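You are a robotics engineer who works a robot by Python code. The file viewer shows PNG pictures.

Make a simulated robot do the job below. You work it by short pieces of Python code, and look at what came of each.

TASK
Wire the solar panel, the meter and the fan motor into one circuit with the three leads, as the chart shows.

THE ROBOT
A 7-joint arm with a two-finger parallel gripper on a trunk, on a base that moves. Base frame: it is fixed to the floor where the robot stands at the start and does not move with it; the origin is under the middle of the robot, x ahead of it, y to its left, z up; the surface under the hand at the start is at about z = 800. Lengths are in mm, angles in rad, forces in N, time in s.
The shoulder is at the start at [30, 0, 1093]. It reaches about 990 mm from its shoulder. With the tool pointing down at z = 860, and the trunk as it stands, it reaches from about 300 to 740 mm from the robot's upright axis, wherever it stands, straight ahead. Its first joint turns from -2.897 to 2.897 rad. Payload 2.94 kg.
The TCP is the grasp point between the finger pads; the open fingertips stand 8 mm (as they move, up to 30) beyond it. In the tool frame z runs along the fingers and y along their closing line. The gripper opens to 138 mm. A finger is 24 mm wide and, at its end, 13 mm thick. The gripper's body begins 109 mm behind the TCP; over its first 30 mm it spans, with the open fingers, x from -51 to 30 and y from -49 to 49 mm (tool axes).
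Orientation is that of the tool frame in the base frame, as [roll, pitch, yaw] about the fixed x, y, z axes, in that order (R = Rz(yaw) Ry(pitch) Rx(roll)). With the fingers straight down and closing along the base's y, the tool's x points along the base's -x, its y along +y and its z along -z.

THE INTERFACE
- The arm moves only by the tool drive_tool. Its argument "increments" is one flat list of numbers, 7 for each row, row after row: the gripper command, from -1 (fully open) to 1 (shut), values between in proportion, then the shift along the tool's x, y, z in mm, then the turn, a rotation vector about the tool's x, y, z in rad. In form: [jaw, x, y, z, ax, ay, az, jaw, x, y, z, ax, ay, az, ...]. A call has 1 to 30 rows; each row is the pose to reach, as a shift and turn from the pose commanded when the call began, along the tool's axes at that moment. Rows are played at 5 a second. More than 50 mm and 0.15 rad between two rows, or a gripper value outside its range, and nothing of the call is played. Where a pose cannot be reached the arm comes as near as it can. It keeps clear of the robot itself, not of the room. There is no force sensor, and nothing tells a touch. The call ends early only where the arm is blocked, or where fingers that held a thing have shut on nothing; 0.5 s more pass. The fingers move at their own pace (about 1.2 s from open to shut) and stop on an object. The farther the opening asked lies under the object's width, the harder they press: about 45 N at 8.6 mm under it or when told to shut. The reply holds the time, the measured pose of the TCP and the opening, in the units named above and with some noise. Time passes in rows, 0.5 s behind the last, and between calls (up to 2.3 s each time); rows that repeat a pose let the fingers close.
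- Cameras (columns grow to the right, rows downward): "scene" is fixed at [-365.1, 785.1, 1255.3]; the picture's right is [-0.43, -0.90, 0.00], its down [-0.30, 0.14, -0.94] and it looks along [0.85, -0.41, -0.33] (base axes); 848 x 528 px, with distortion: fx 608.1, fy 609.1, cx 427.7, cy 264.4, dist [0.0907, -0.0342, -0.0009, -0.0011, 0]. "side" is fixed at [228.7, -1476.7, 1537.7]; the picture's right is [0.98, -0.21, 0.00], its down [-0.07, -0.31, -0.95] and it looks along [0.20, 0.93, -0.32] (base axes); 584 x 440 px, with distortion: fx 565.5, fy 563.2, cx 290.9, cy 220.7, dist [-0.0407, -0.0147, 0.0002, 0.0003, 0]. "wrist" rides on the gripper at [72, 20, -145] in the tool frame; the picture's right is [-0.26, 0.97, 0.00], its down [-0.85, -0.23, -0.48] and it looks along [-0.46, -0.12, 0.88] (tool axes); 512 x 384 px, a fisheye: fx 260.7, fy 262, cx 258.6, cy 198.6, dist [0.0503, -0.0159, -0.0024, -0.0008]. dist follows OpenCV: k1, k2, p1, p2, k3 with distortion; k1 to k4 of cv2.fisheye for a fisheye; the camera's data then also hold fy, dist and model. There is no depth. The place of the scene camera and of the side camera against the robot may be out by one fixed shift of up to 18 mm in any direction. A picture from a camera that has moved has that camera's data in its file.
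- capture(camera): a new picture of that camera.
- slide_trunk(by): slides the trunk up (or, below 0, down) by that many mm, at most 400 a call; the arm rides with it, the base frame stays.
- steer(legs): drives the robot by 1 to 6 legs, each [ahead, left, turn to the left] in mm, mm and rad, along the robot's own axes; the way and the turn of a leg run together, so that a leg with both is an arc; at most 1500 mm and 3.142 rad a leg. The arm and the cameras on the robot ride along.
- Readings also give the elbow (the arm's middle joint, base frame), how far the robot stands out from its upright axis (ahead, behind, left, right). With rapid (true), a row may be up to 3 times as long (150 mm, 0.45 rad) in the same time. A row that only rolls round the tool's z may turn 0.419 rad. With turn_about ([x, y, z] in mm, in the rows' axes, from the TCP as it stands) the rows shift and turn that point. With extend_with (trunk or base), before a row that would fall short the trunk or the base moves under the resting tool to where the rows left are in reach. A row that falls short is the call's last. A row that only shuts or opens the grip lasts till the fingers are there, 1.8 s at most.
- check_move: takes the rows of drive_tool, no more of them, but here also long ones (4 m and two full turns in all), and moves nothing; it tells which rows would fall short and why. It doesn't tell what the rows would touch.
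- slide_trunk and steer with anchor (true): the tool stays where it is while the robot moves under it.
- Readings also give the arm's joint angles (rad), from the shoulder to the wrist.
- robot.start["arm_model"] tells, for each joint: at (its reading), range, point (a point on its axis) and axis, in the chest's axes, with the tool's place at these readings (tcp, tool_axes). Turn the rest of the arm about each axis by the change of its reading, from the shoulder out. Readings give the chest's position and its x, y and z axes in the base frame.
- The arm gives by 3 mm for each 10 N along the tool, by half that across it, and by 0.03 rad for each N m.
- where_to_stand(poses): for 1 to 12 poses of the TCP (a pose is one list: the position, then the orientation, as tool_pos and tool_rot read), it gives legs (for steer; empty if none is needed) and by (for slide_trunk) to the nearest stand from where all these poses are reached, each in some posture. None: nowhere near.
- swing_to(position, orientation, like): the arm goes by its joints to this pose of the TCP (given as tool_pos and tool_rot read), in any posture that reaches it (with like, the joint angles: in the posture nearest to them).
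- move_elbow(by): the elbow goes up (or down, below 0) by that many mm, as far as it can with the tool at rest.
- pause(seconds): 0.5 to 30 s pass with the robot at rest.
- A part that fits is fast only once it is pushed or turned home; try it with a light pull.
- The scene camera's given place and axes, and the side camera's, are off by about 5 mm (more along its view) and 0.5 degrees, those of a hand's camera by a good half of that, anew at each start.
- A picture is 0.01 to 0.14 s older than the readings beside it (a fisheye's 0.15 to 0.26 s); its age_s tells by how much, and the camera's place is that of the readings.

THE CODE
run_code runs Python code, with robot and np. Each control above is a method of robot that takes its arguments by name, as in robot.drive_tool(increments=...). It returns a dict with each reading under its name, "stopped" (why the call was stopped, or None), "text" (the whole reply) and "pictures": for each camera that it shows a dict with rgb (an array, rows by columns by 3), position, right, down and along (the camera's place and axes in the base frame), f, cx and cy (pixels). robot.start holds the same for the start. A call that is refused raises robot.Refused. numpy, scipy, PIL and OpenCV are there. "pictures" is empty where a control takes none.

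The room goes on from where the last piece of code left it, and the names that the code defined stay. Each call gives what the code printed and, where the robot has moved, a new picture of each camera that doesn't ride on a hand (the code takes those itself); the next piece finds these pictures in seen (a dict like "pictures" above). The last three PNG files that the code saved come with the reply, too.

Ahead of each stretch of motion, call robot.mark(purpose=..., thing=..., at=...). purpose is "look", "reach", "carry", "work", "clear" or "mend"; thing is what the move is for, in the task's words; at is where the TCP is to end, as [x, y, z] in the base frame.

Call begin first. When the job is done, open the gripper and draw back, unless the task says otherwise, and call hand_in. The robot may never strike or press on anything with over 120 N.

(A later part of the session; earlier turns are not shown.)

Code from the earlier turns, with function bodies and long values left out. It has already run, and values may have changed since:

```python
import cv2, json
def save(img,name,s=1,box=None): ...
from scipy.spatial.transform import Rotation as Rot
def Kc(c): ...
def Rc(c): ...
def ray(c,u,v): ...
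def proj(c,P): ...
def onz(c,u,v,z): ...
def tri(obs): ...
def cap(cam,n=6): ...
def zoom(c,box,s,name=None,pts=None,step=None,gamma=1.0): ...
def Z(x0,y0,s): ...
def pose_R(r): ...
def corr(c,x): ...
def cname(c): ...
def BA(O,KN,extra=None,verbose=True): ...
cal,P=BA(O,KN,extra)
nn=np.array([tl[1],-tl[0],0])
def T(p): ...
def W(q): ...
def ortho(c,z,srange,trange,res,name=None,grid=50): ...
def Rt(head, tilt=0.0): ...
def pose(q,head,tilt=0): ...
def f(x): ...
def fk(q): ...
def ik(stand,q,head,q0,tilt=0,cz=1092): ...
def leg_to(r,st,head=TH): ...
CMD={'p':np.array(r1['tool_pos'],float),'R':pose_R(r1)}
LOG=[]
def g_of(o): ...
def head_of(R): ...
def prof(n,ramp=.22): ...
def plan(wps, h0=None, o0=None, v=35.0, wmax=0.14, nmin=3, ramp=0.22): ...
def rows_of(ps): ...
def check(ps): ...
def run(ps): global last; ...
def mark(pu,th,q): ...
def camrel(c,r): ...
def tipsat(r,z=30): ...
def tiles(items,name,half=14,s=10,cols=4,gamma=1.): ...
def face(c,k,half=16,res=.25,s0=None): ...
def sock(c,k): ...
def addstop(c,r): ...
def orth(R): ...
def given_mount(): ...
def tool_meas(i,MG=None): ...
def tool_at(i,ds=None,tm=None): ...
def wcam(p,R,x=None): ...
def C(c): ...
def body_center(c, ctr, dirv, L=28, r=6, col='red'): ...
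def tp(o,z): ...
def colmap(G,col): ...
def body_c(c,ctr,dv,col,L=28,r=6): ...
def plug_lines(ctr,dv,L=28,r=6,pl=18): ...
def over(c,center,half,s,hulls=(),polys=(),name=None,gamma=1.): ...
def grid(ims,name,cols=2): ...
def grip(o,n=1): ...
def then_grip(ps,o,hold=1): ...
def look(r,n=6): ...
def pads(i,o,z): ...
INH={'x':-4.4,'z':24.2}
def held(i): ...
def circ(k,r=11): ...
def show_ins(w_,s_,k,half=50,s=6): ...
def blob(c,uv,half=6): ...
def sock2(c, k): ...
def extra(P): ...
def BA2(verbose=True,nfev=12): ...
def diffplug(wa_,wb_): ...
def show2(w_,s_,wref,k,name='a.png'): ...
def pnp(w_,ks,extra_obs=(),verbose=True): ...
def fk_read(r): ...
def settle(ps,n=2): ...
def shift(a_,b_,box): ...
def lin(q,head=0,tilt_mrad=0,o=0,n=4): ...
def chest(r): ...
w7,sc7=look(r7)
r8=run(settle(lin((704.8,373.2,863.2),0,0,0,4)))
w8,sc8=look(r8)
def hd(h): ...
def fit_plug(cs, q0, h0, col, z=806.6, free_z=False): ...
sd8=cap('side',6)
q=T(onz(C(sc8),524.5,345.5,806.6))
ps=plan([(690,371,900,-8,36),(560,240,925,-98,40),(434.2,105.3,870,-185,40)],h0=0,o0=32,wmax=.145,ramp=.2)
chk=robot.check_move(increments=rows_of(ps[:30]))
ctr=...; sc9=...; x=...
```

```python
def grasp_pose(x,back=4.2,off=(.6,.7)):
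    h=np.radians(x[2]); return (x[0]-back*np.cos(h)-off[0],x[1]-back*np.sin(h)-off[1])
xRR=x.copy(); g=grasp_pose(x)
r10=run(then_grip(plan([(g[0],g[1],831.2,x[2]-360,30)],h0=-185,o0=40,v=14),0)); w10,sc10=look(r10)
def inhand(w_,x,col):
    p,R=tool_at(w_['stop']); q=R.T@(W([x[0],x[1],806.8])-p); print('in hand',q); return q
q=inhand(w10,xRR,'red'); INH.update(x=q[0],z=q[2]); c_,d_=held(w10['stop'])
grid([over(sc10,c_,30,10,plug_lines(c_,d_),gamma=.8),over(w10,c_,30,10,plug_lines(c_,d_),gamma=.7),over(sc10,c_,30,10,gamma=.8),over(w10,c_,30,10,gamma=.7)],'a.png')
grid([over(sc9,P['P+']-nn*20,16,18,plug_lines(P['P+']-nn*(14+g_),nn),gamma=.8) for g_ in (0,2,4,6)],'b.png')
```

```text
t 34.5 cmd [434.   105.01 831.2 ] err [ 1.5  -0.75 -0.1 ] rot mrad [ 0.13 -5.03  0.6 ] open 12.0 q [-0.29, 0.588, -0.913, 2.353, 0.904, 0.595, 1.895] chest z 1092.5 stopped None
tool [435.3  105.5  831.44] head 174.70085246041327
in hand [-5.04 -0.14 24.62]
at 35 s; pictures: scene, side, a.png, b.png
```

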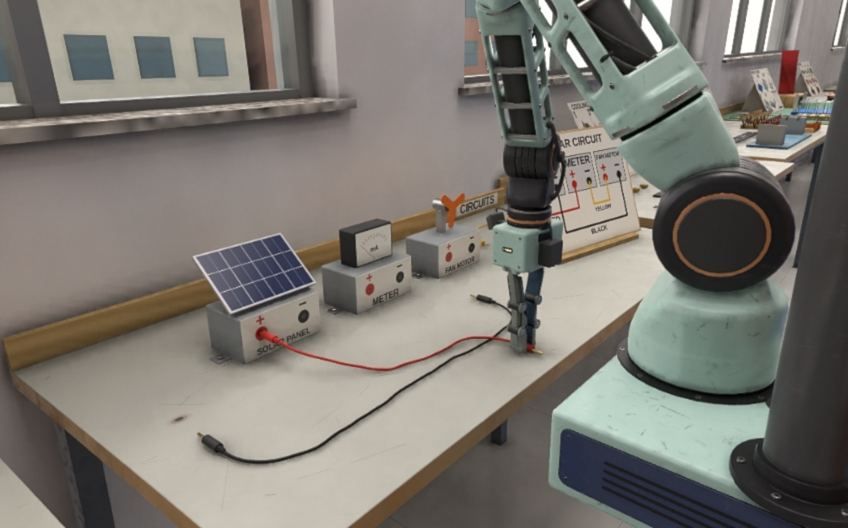

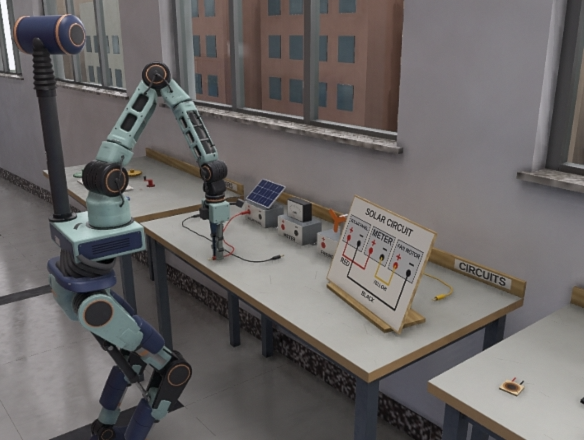

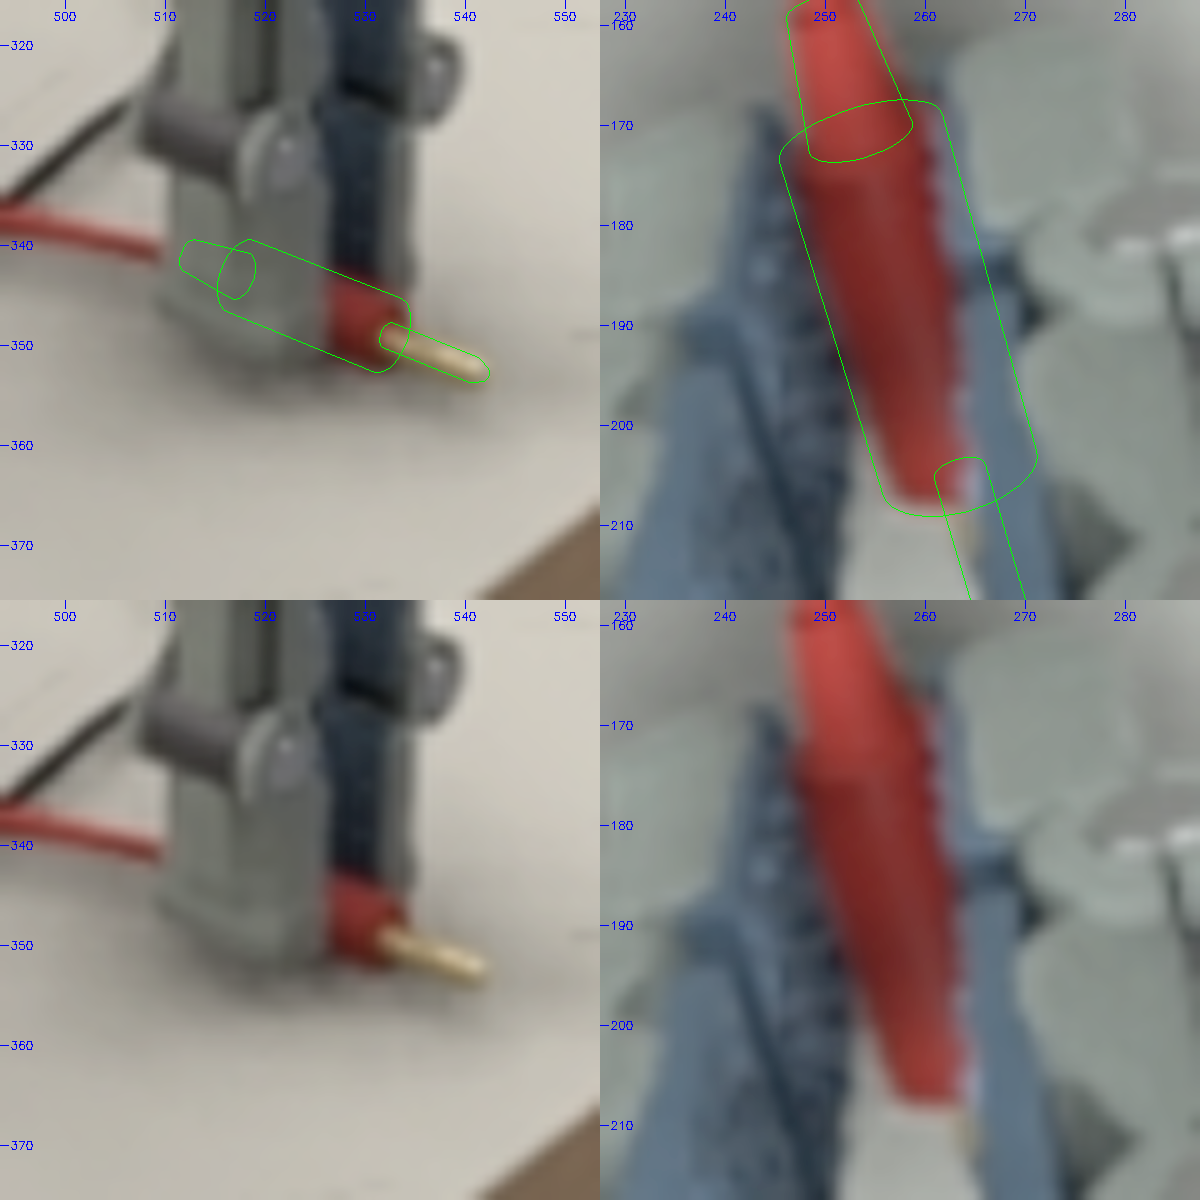

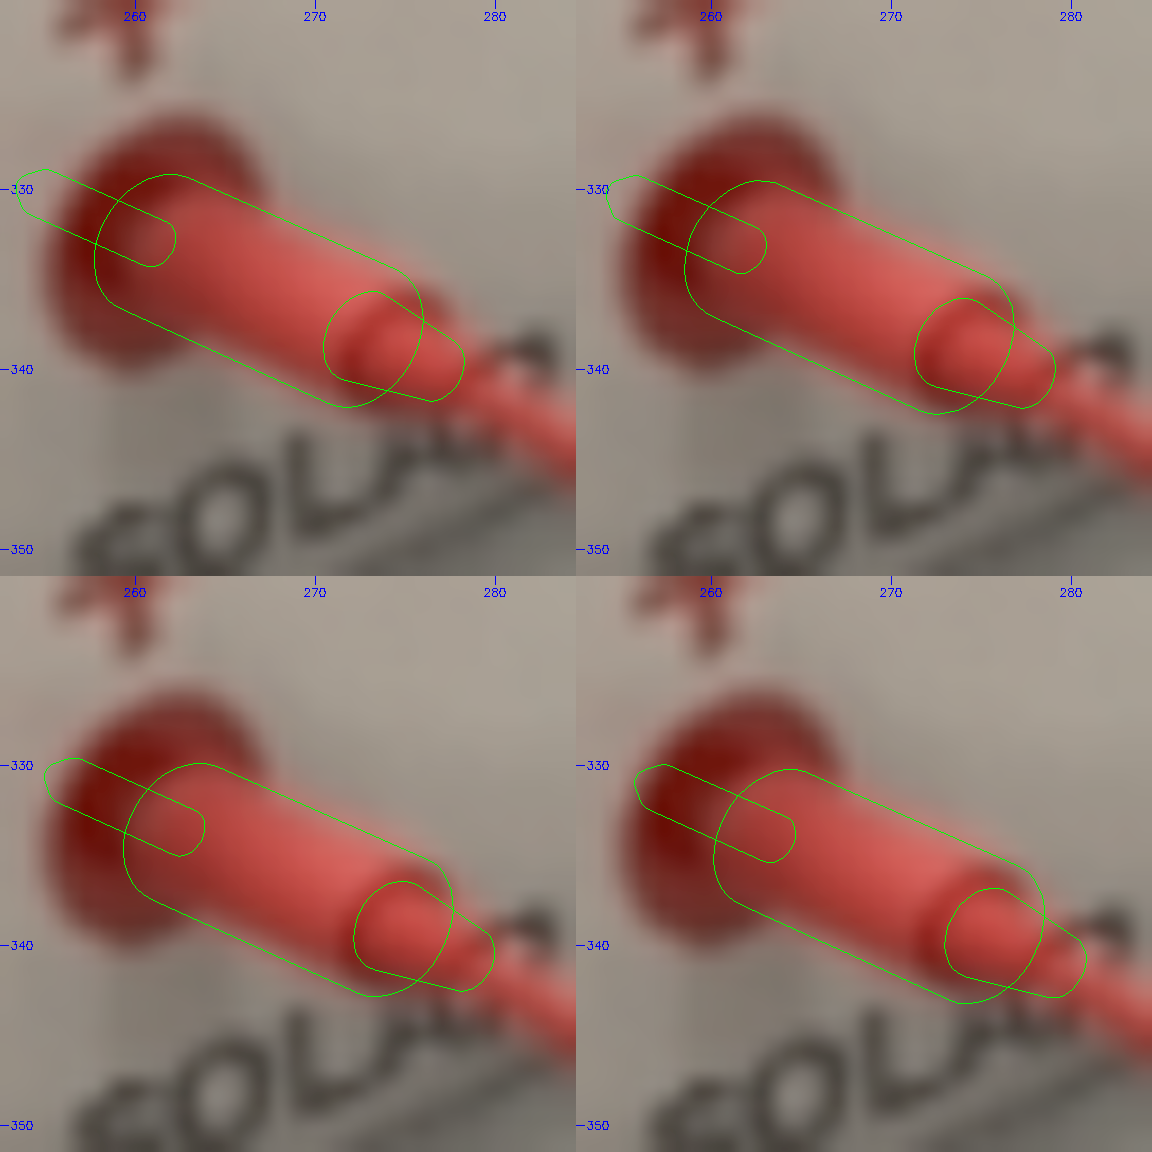

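```python
INH.update(x=-4.4,z=24.5)
ps=plan([(439,108,865,-176,0),(550,135,895,-88,0),(640,143.6,863.2,0,0)],h0=-185,wmax=.145,ramp=.2)
check(ps)
mark('carry','red lead to meter +',(708,144.5,863))
r11=run(settle(ps,30-len(ps))); w11,sc11=look(r11)
pnp(w11,['M+','M-','P-','F+','F-'])
show_ins(w11,sc11,'M+',62,5); zoom(w11,(0,0,512,384),2,'w.png')
grid([over(w11,P['P+']-nn*15,25,12,plug_lines(P['P+']-nn*(14+5),nn),[circ('P+')],gamma=.8),over(w11,P['P+']-nn*15,25,12,gamma=.8)],'b.png')
```

```text
28 would fall short: row 26, 27, 28 (row 26: joint 7 at its end (1 is at the shoulder); short by 2.0 mm and 2.199 rad; another posture of the arm reaches the last pose; with extend_with the robot looks for a place from which the rows are in reach)
t 40.6 cmd [640.  143.6 863.2] err [ 1.14  0.92 -0.5 ] rot mrad [ 4.59 -1.01 -3.48] open 12.0 q [0.08, 0.663, -0.232, 1.71, 0.204, 0.792, -0.405] chest z 1093.8 stopped None
tool [641.78 144.81 862.59] head -0.15767096604621286
pnp tool [641.2  144.72 863.17] ds [-0.58 -0.09  0.58] [-1.14 -0.62 -0.08] rot [ 2.79 -1.5  -2.83] res 2.2 
 tip [677.64 144.69 838.72] front [659.64 144.74 838.7 ]
tip [677.64 144.69 838.72] socket [730.97 144.47 839.4 ]
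at 41 s; pictures: scene, side, a.png, w.png, b.png
```

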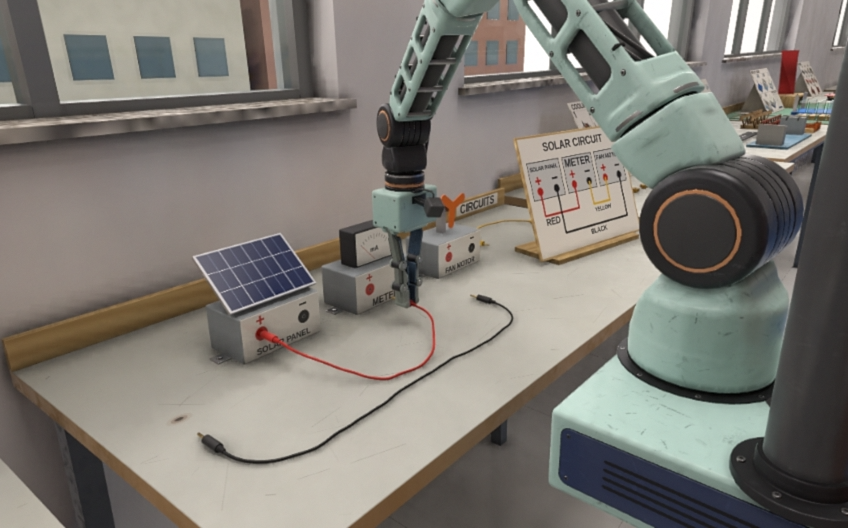

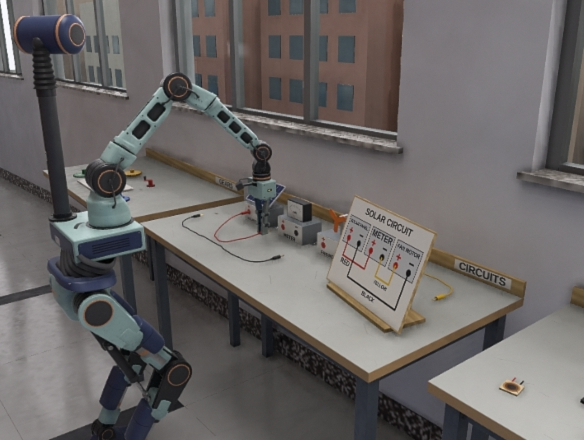

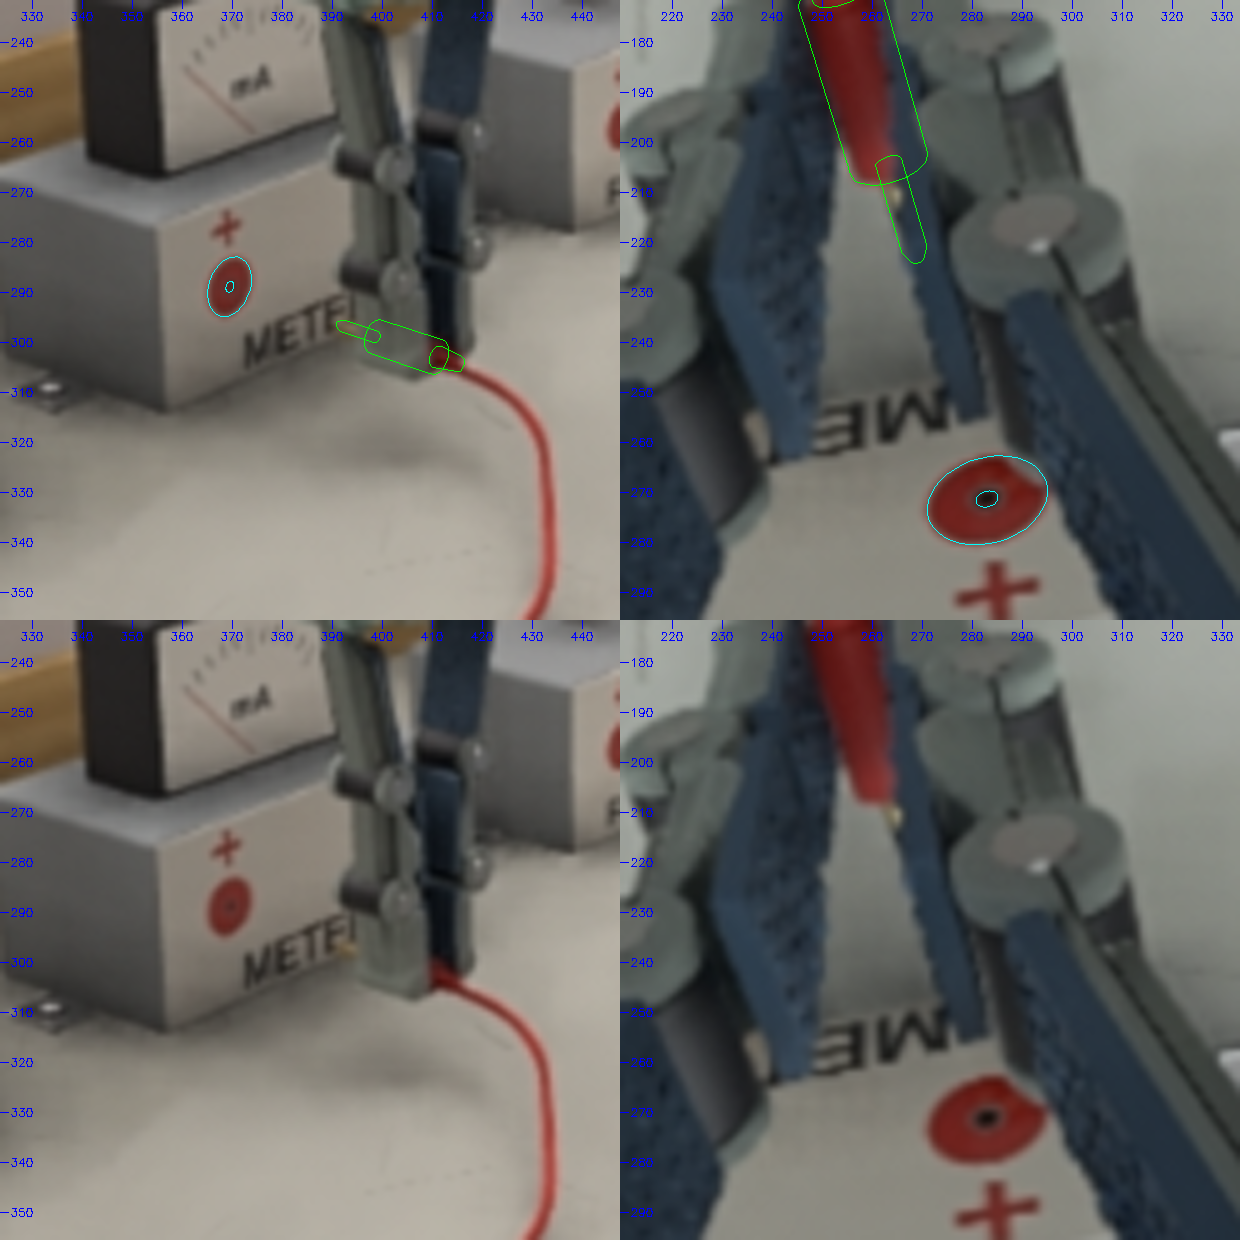

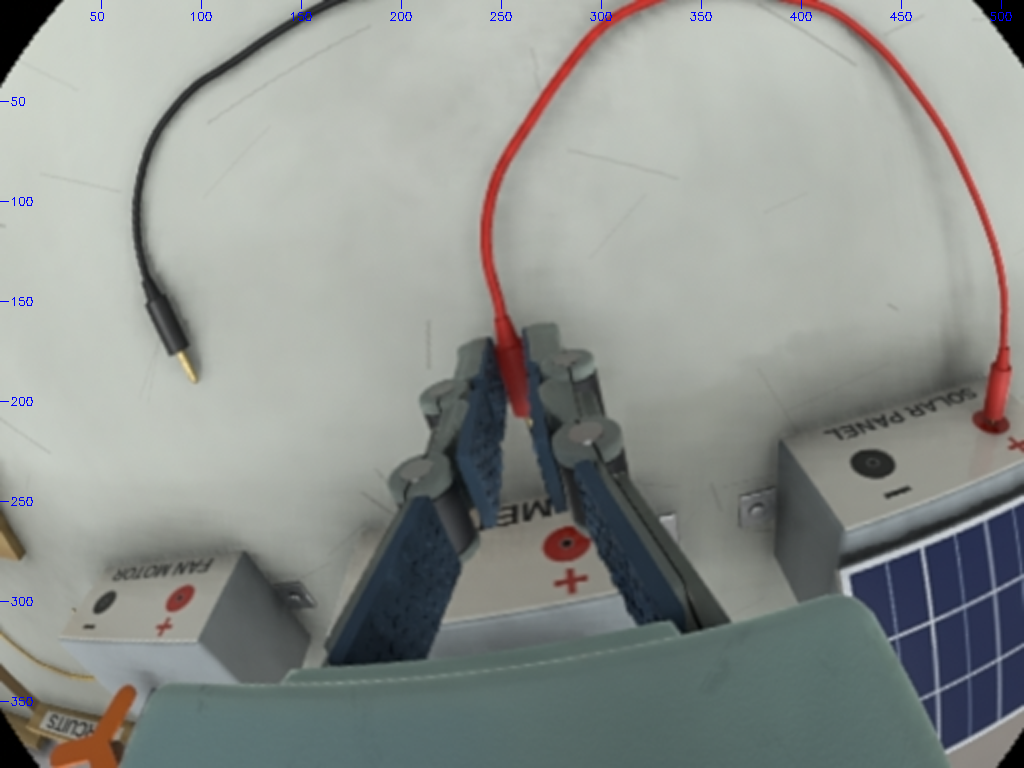

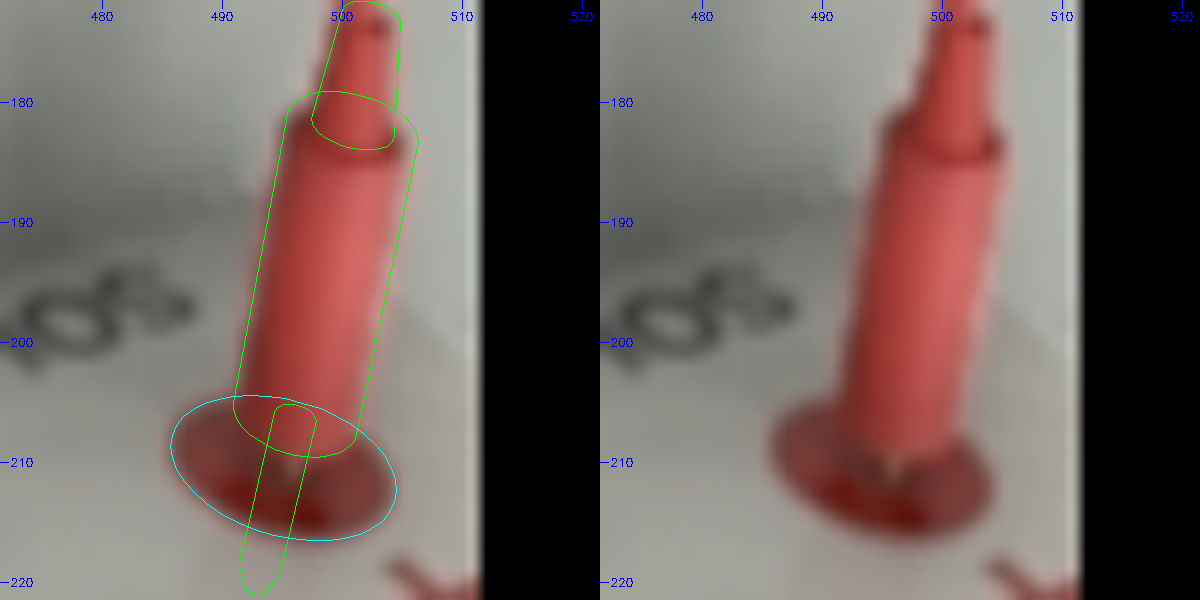

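```python
def rows_of(ps):
    out=[]; prev=np.zeros(3)
    for p,R,g in ps:
        rv=Rot.from_matrix(CMD['R'].T@R).as_rotvec(); n=np.linalg.norm(rv)
        if n>1 and np.linalg.norm(rv*(1-2*np.pi/n)-prev)<np.linalg.norm(rv-prev): rv=rv*(1-2*np.pi/n)
        prev=rv; out+=[g]+list(CMD['R'].T@(p-CMD['p']))+list(rv)
    return [float(x) for x in out]
mark('work','red lead into meter +',(708,144.5,863))
r=run(plan([(672,143.4,864.0,0,0),(700,143.4,864.0,0,0)],h0=0,v=10,ramp=.4)); chest(r)
if LOG[-1][1][0]>-2 and LOG[-1][2][1]<10:
    r12=run(settle(lin((711.5,143.4,863.8),0,14,0,5))); chest(r12); w12,sc12=look(r12)
    pnp(w12,['P-','M-','F+','F-']); show2(w12,sc12,w11,'M+'); print(shift(w11,w12,(240,150,265,185)))
```

```text
t 43.1 cmd [700.  143.4 864. ] err [-1.3   0.63  0.4 ] rot mrad [ 3.59 -1.01 -3.48] open 12.0 q [0.08, 0.789, -0.223, 1.461, 0.204, 0.915, -0.36] chest z 1093.9 stopped None
chest [ 110.44  271.71 1093.9 ] [  -0.45   -0.01 1000.  ]
t 44.5 cmd [711.5 143.4 863.8] err [-4.74  0.44  0.5 ] rot mrad [-2.6 11.   0.5] open 12.0 q [0.079, 0.808, -0.223, 1.426, 0.201, 0.927, -0.354] chest z 1093.7 stopped None
chest [ 109.92  271.07 1093.7 ] [  -1.3     0.05 1000.  ]
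tool [707.39 144.12 864.66] head 0.00558720092266236
pnp tool [707.26 144.5  865.5 ] ds [-0.13  0.37  0.84] [ 0.22 -0.26 -0.17] rot [-1.9  -3.62 -0.08] res 0.3 
 tip [743.75 144.45 841.13] front [725.75 144.45 841.07]
tip [743.75 144.45 841.13] socket [730.97 144.47 839.4 ]
[-0.22 -0.9   1.06]
at 45 s; pictures: scene, side, a.png
```

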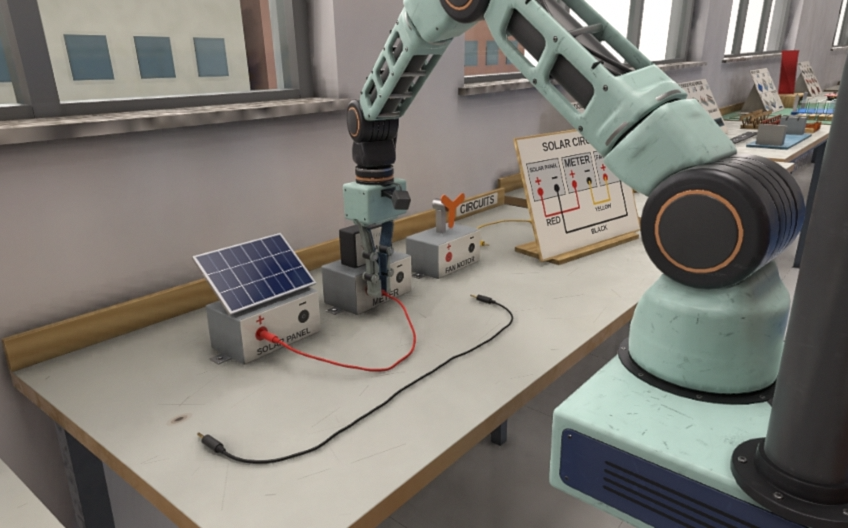

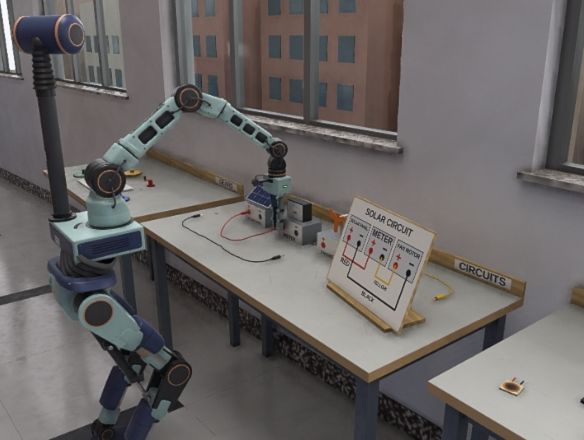

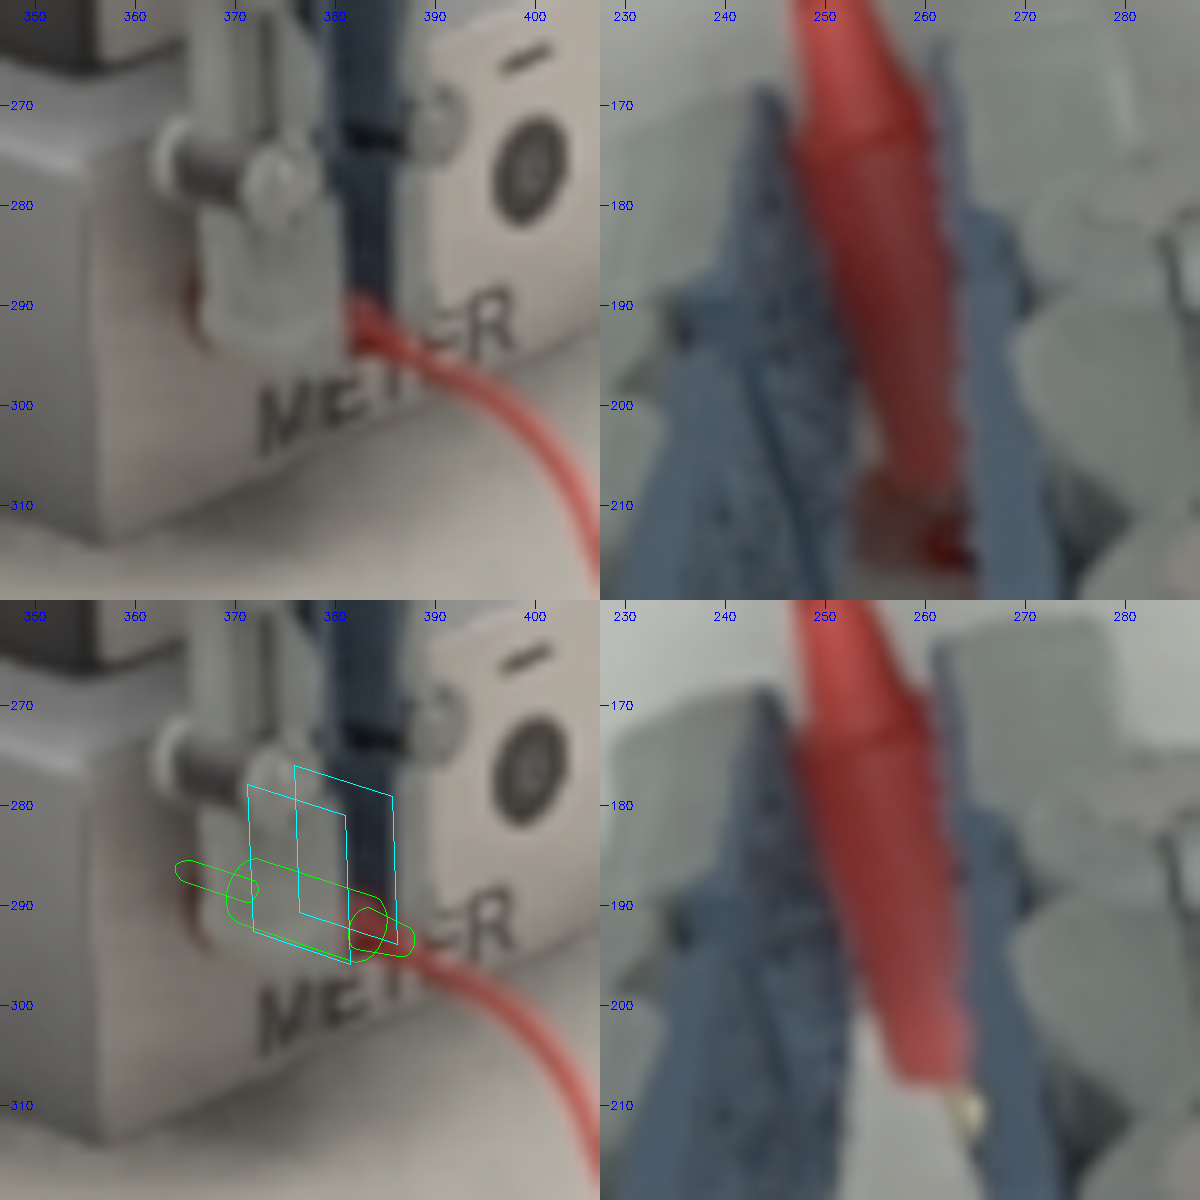

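```python
mark('work','red lead in meter +, light pull',(704,144.5,864))
r13=run(settle(lin((704.2,143.4,864.0),0,0,0,3))); chest(r13); w13,sc13=look(r13)
pnp(w13,['P-','M-','F+','F-']); print(shift(w12,w13,(240,150,265,185)))
sd13=cap('side',4)
xBL=fit_plug([sc13,sd13],(587,547),0,'black'); xBR=fit_plug([w13,w11],(588,-11),0,'black'); print(xBL,xBR,fit_plug([w8],(587,547),0,'black'))
zoom(w13,(0,0,512,384),2.4,'w.png');
```

```text
t 45.6 cmd [704.2 143.4 864. ] err [2.02 0.47 0.3 ] rot mrad [-2.59 -5.    0.52] open 12.0 q [0.079, 0.799, -0.223, 1.438, 0.201, 0.92, -0.354] chest z 1093.8 stopped None
chest [ 111.74  271.66 1093.8 ] [   0.54   -0.03 1000.  ]
tool [706.38 144.33 864.35] head -0.015286230147811632
pnp tool [707.3  144.51 865.41] ds [0.92 0.19 1.06] [-0.36 -0.78  0.18] rot [-3.12 -6.22 -0.09] res 0.3 
 tip [743.85 144.44 841.14] front [725.85 144.44 841.02]
[-0.08  0.01  1.  ]
[585.68 548.98  -2.63] [589.32 -10.06   0.34] [591.54 552.42 -54.14]
at 46 s; pictures: scene, side, w.png
```

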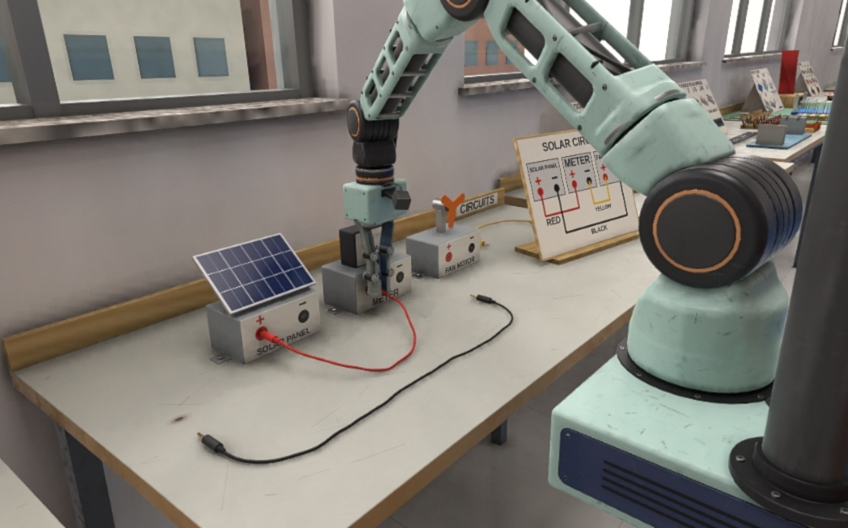

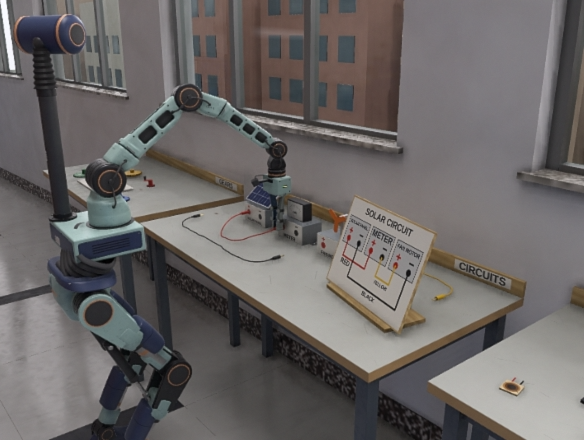

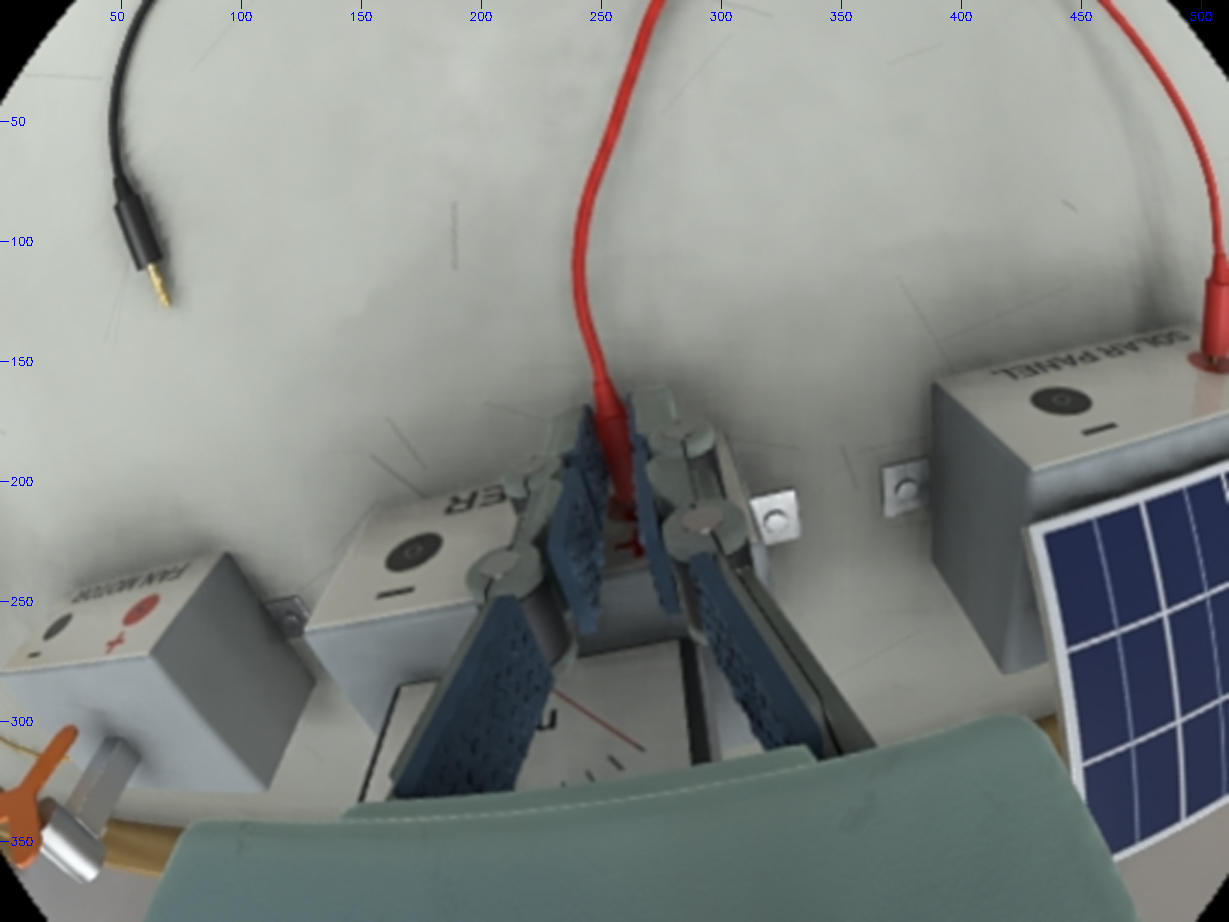

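```python
mark('clear','red lead in meter +',(690,150,903))
r=run(lin((706,143.4,864),0,0,32,2))
mark('reach','black lead, left plug',(583,547,831))
r14=run(settle(plan([(692,150,902,0,36),(630,360,920,0,40),(583,535,893,0,40),(582,546.3,866,0,40)],h0=0,o0=32,v=40,ramp=.3),1)); w14,sc14=look(r14); chest(r14)
def colmap(G,col):
    G=G.astype(float)
    if col=='red': return np.clip((G[...,0]-G[...,1]-8)/70,0,1)
    if col=='yellow': return np.clip((G[...,0]-G[...,2]-18)/70,0,1)
    return np.clip((112-G[...,1])/40,0,1)
x=fit_plug([w14],(587,547),0,'black'); print(x); ctr=W([x[0],x[1],806.6]); c_=P['M+']-nn*19
grid([over(c,ctr,35,8,plug_lines(ctr,hd(x[2]))) for c in (sc14,w14)]+[over(sc14,c_,20,14,gamma=.7),over(sc14,c_,20,14,plug_lines(c_,nn),gamma=.7)],'a.png')
```

```text
t 46.8 cmd [706.  143.4 864. ] err [1.6  0.83 0.  ] rot mrad [ 5.59 -2.    0.53] open 31.9 q [0.084, 0.806, -0.22, 1.428, 0.202, 0.93, -0.358] chest z 1093.8 stopped None
t 50.7 cmd [582.  546.3 866. ] err [ 0.96  0.87 -0.3 ] rot mrad [-2.59  1.    0.52] open 40.1 q [-0.675, 0.661, -0.161, 1.688, 0.136, 0.805, 0.456] chest z 1091.9 stopped None
tool [582.61 547.   865.62] head -0.09053709969502427
chest [ 110.14  271.3  1091.9 ] [   0.13    0.05 1000.  ]
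[587.56 549.11  -0.32]
at 51 s; pictures: scene, side, a.png
```

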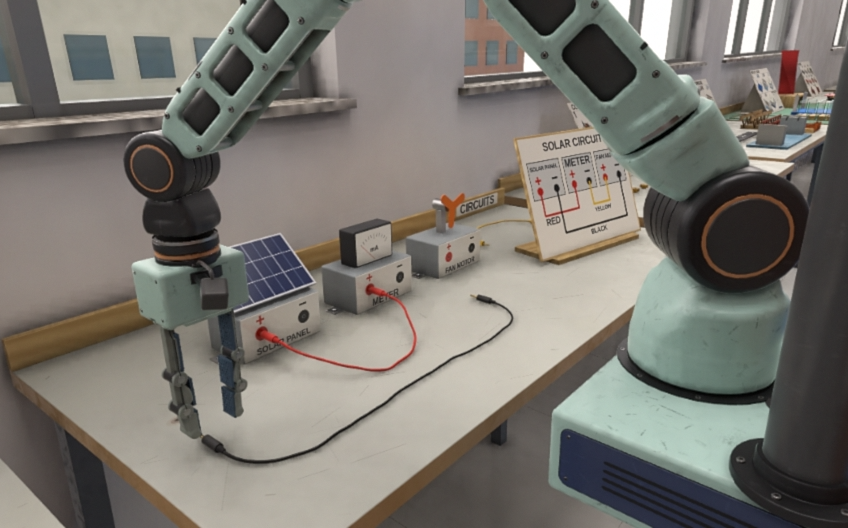

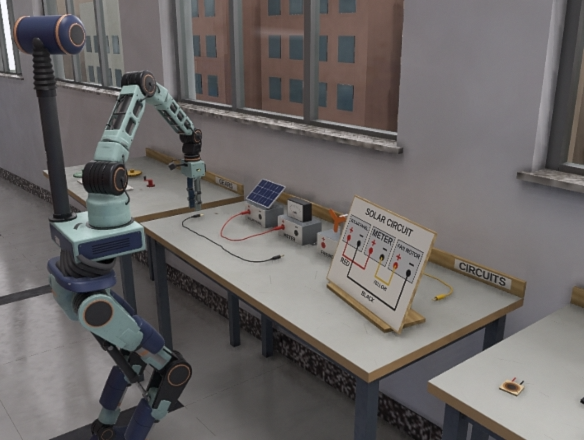

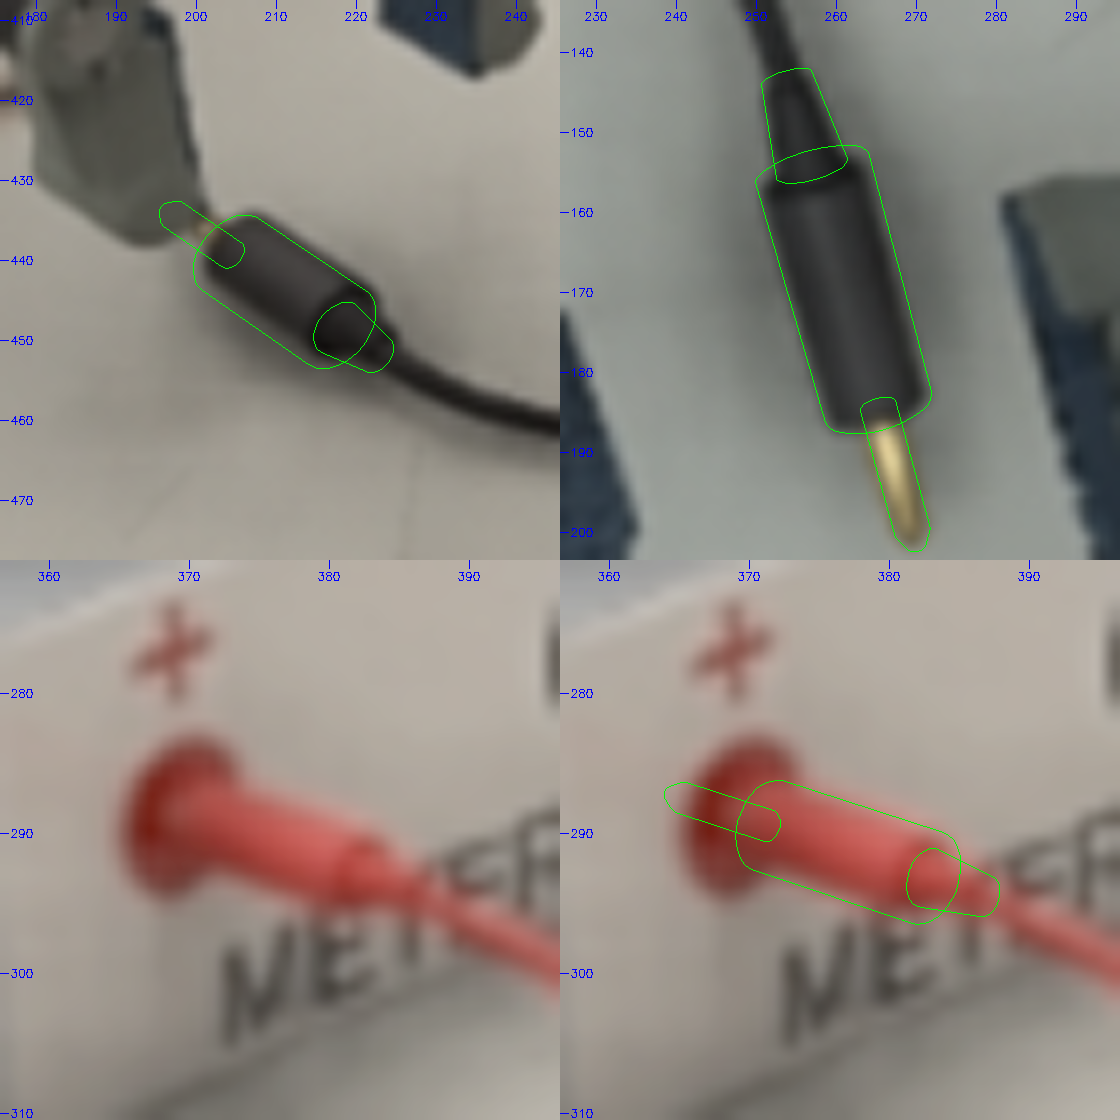

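```python
xBL=np.array([587.5,548.7,-0.2]); g=grasp_pose(xBL,5.0)
r15=run(then_grip(plan([(g[0],g[1],831.7,xBL[2],30)],h0=0,o0=40,v=14),0)); w15,sc15=look(r15)
q=inhand(w15,xBL,'black'); INH.update(x=q[0],z=q[2]); c_,d_=held(w15['stop'])
if 9<r15['opening']<14:
    mark('carry','black lead to solar panel −',(707,294,864))
    r16=run(settle(plan([(585,542,870,0,0),(618,410,910,0,0),(636,305,888,0,0),(640,293.4,863.6,0,0)],h0=0,v=30,ramp=.3),2)); w16,sc16=look(r16)
    pnp(w16,['P-','M-','stain'])
    show_ins(w16,sc16,'P-',62,5); zoom(w16,(0,0,512,384),2,'w.png'); c2,d2=held(w16['stop'])
    grid([over(w15,c_,30,10,plug_lines(c_,d_),gamma=.6),over(w16,c2,30,10,plug_lines(c2,d2),gamma=.6),over(sc15,c_,30,10,plug_lines(c_,d_),gamma=.6),over(sc16,c2,30,10,plug_lines(c2,d2),gamma=.6)],'b.png')
```

```text
t 52.6 cmd [581.9  548.02 831.7 ] err [ 1.29 -1.06 -0.6 ] rot mrad [-2.59  3.01  2.02] open 12.1 q [-0.668, 0.726, -0.148, 1.691, 0.147, 0.738, 0.45] chest z 1091.9 stopped None
tool [582.73 547.71 830.66] head -0.06661240758190812
in hand [-4.82  1.05 23.85]
t 56.3 cmd [640.  293.4 863.6] err [-0.68  1.77 -0.1 ] rot mrad [-4.59 -0.99 -2.48] open 12.1 q [-0.188, 0.621, -0.185, 1.777, 0.148, 0.757, -0.066] chest z 1091.9 stopped None
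tool [639.76 295.09 863.22] head -0.10883195099211987
pnp tool [639.56 294.32 864.48] ds [-0.2  -0.77  1.25] [ 0.59 -0.98  0.95] rot [-4.12 -1.66 -0.95] res 0.3 
 tip [676.42 294.18 840.69] front [658.42 294.2  840.66]
tip [676.42 294.18 840.69] socket [730.92 294.32 839.39]
at 56 s; pictures: scene, side, a.png, w.png, b.png
```

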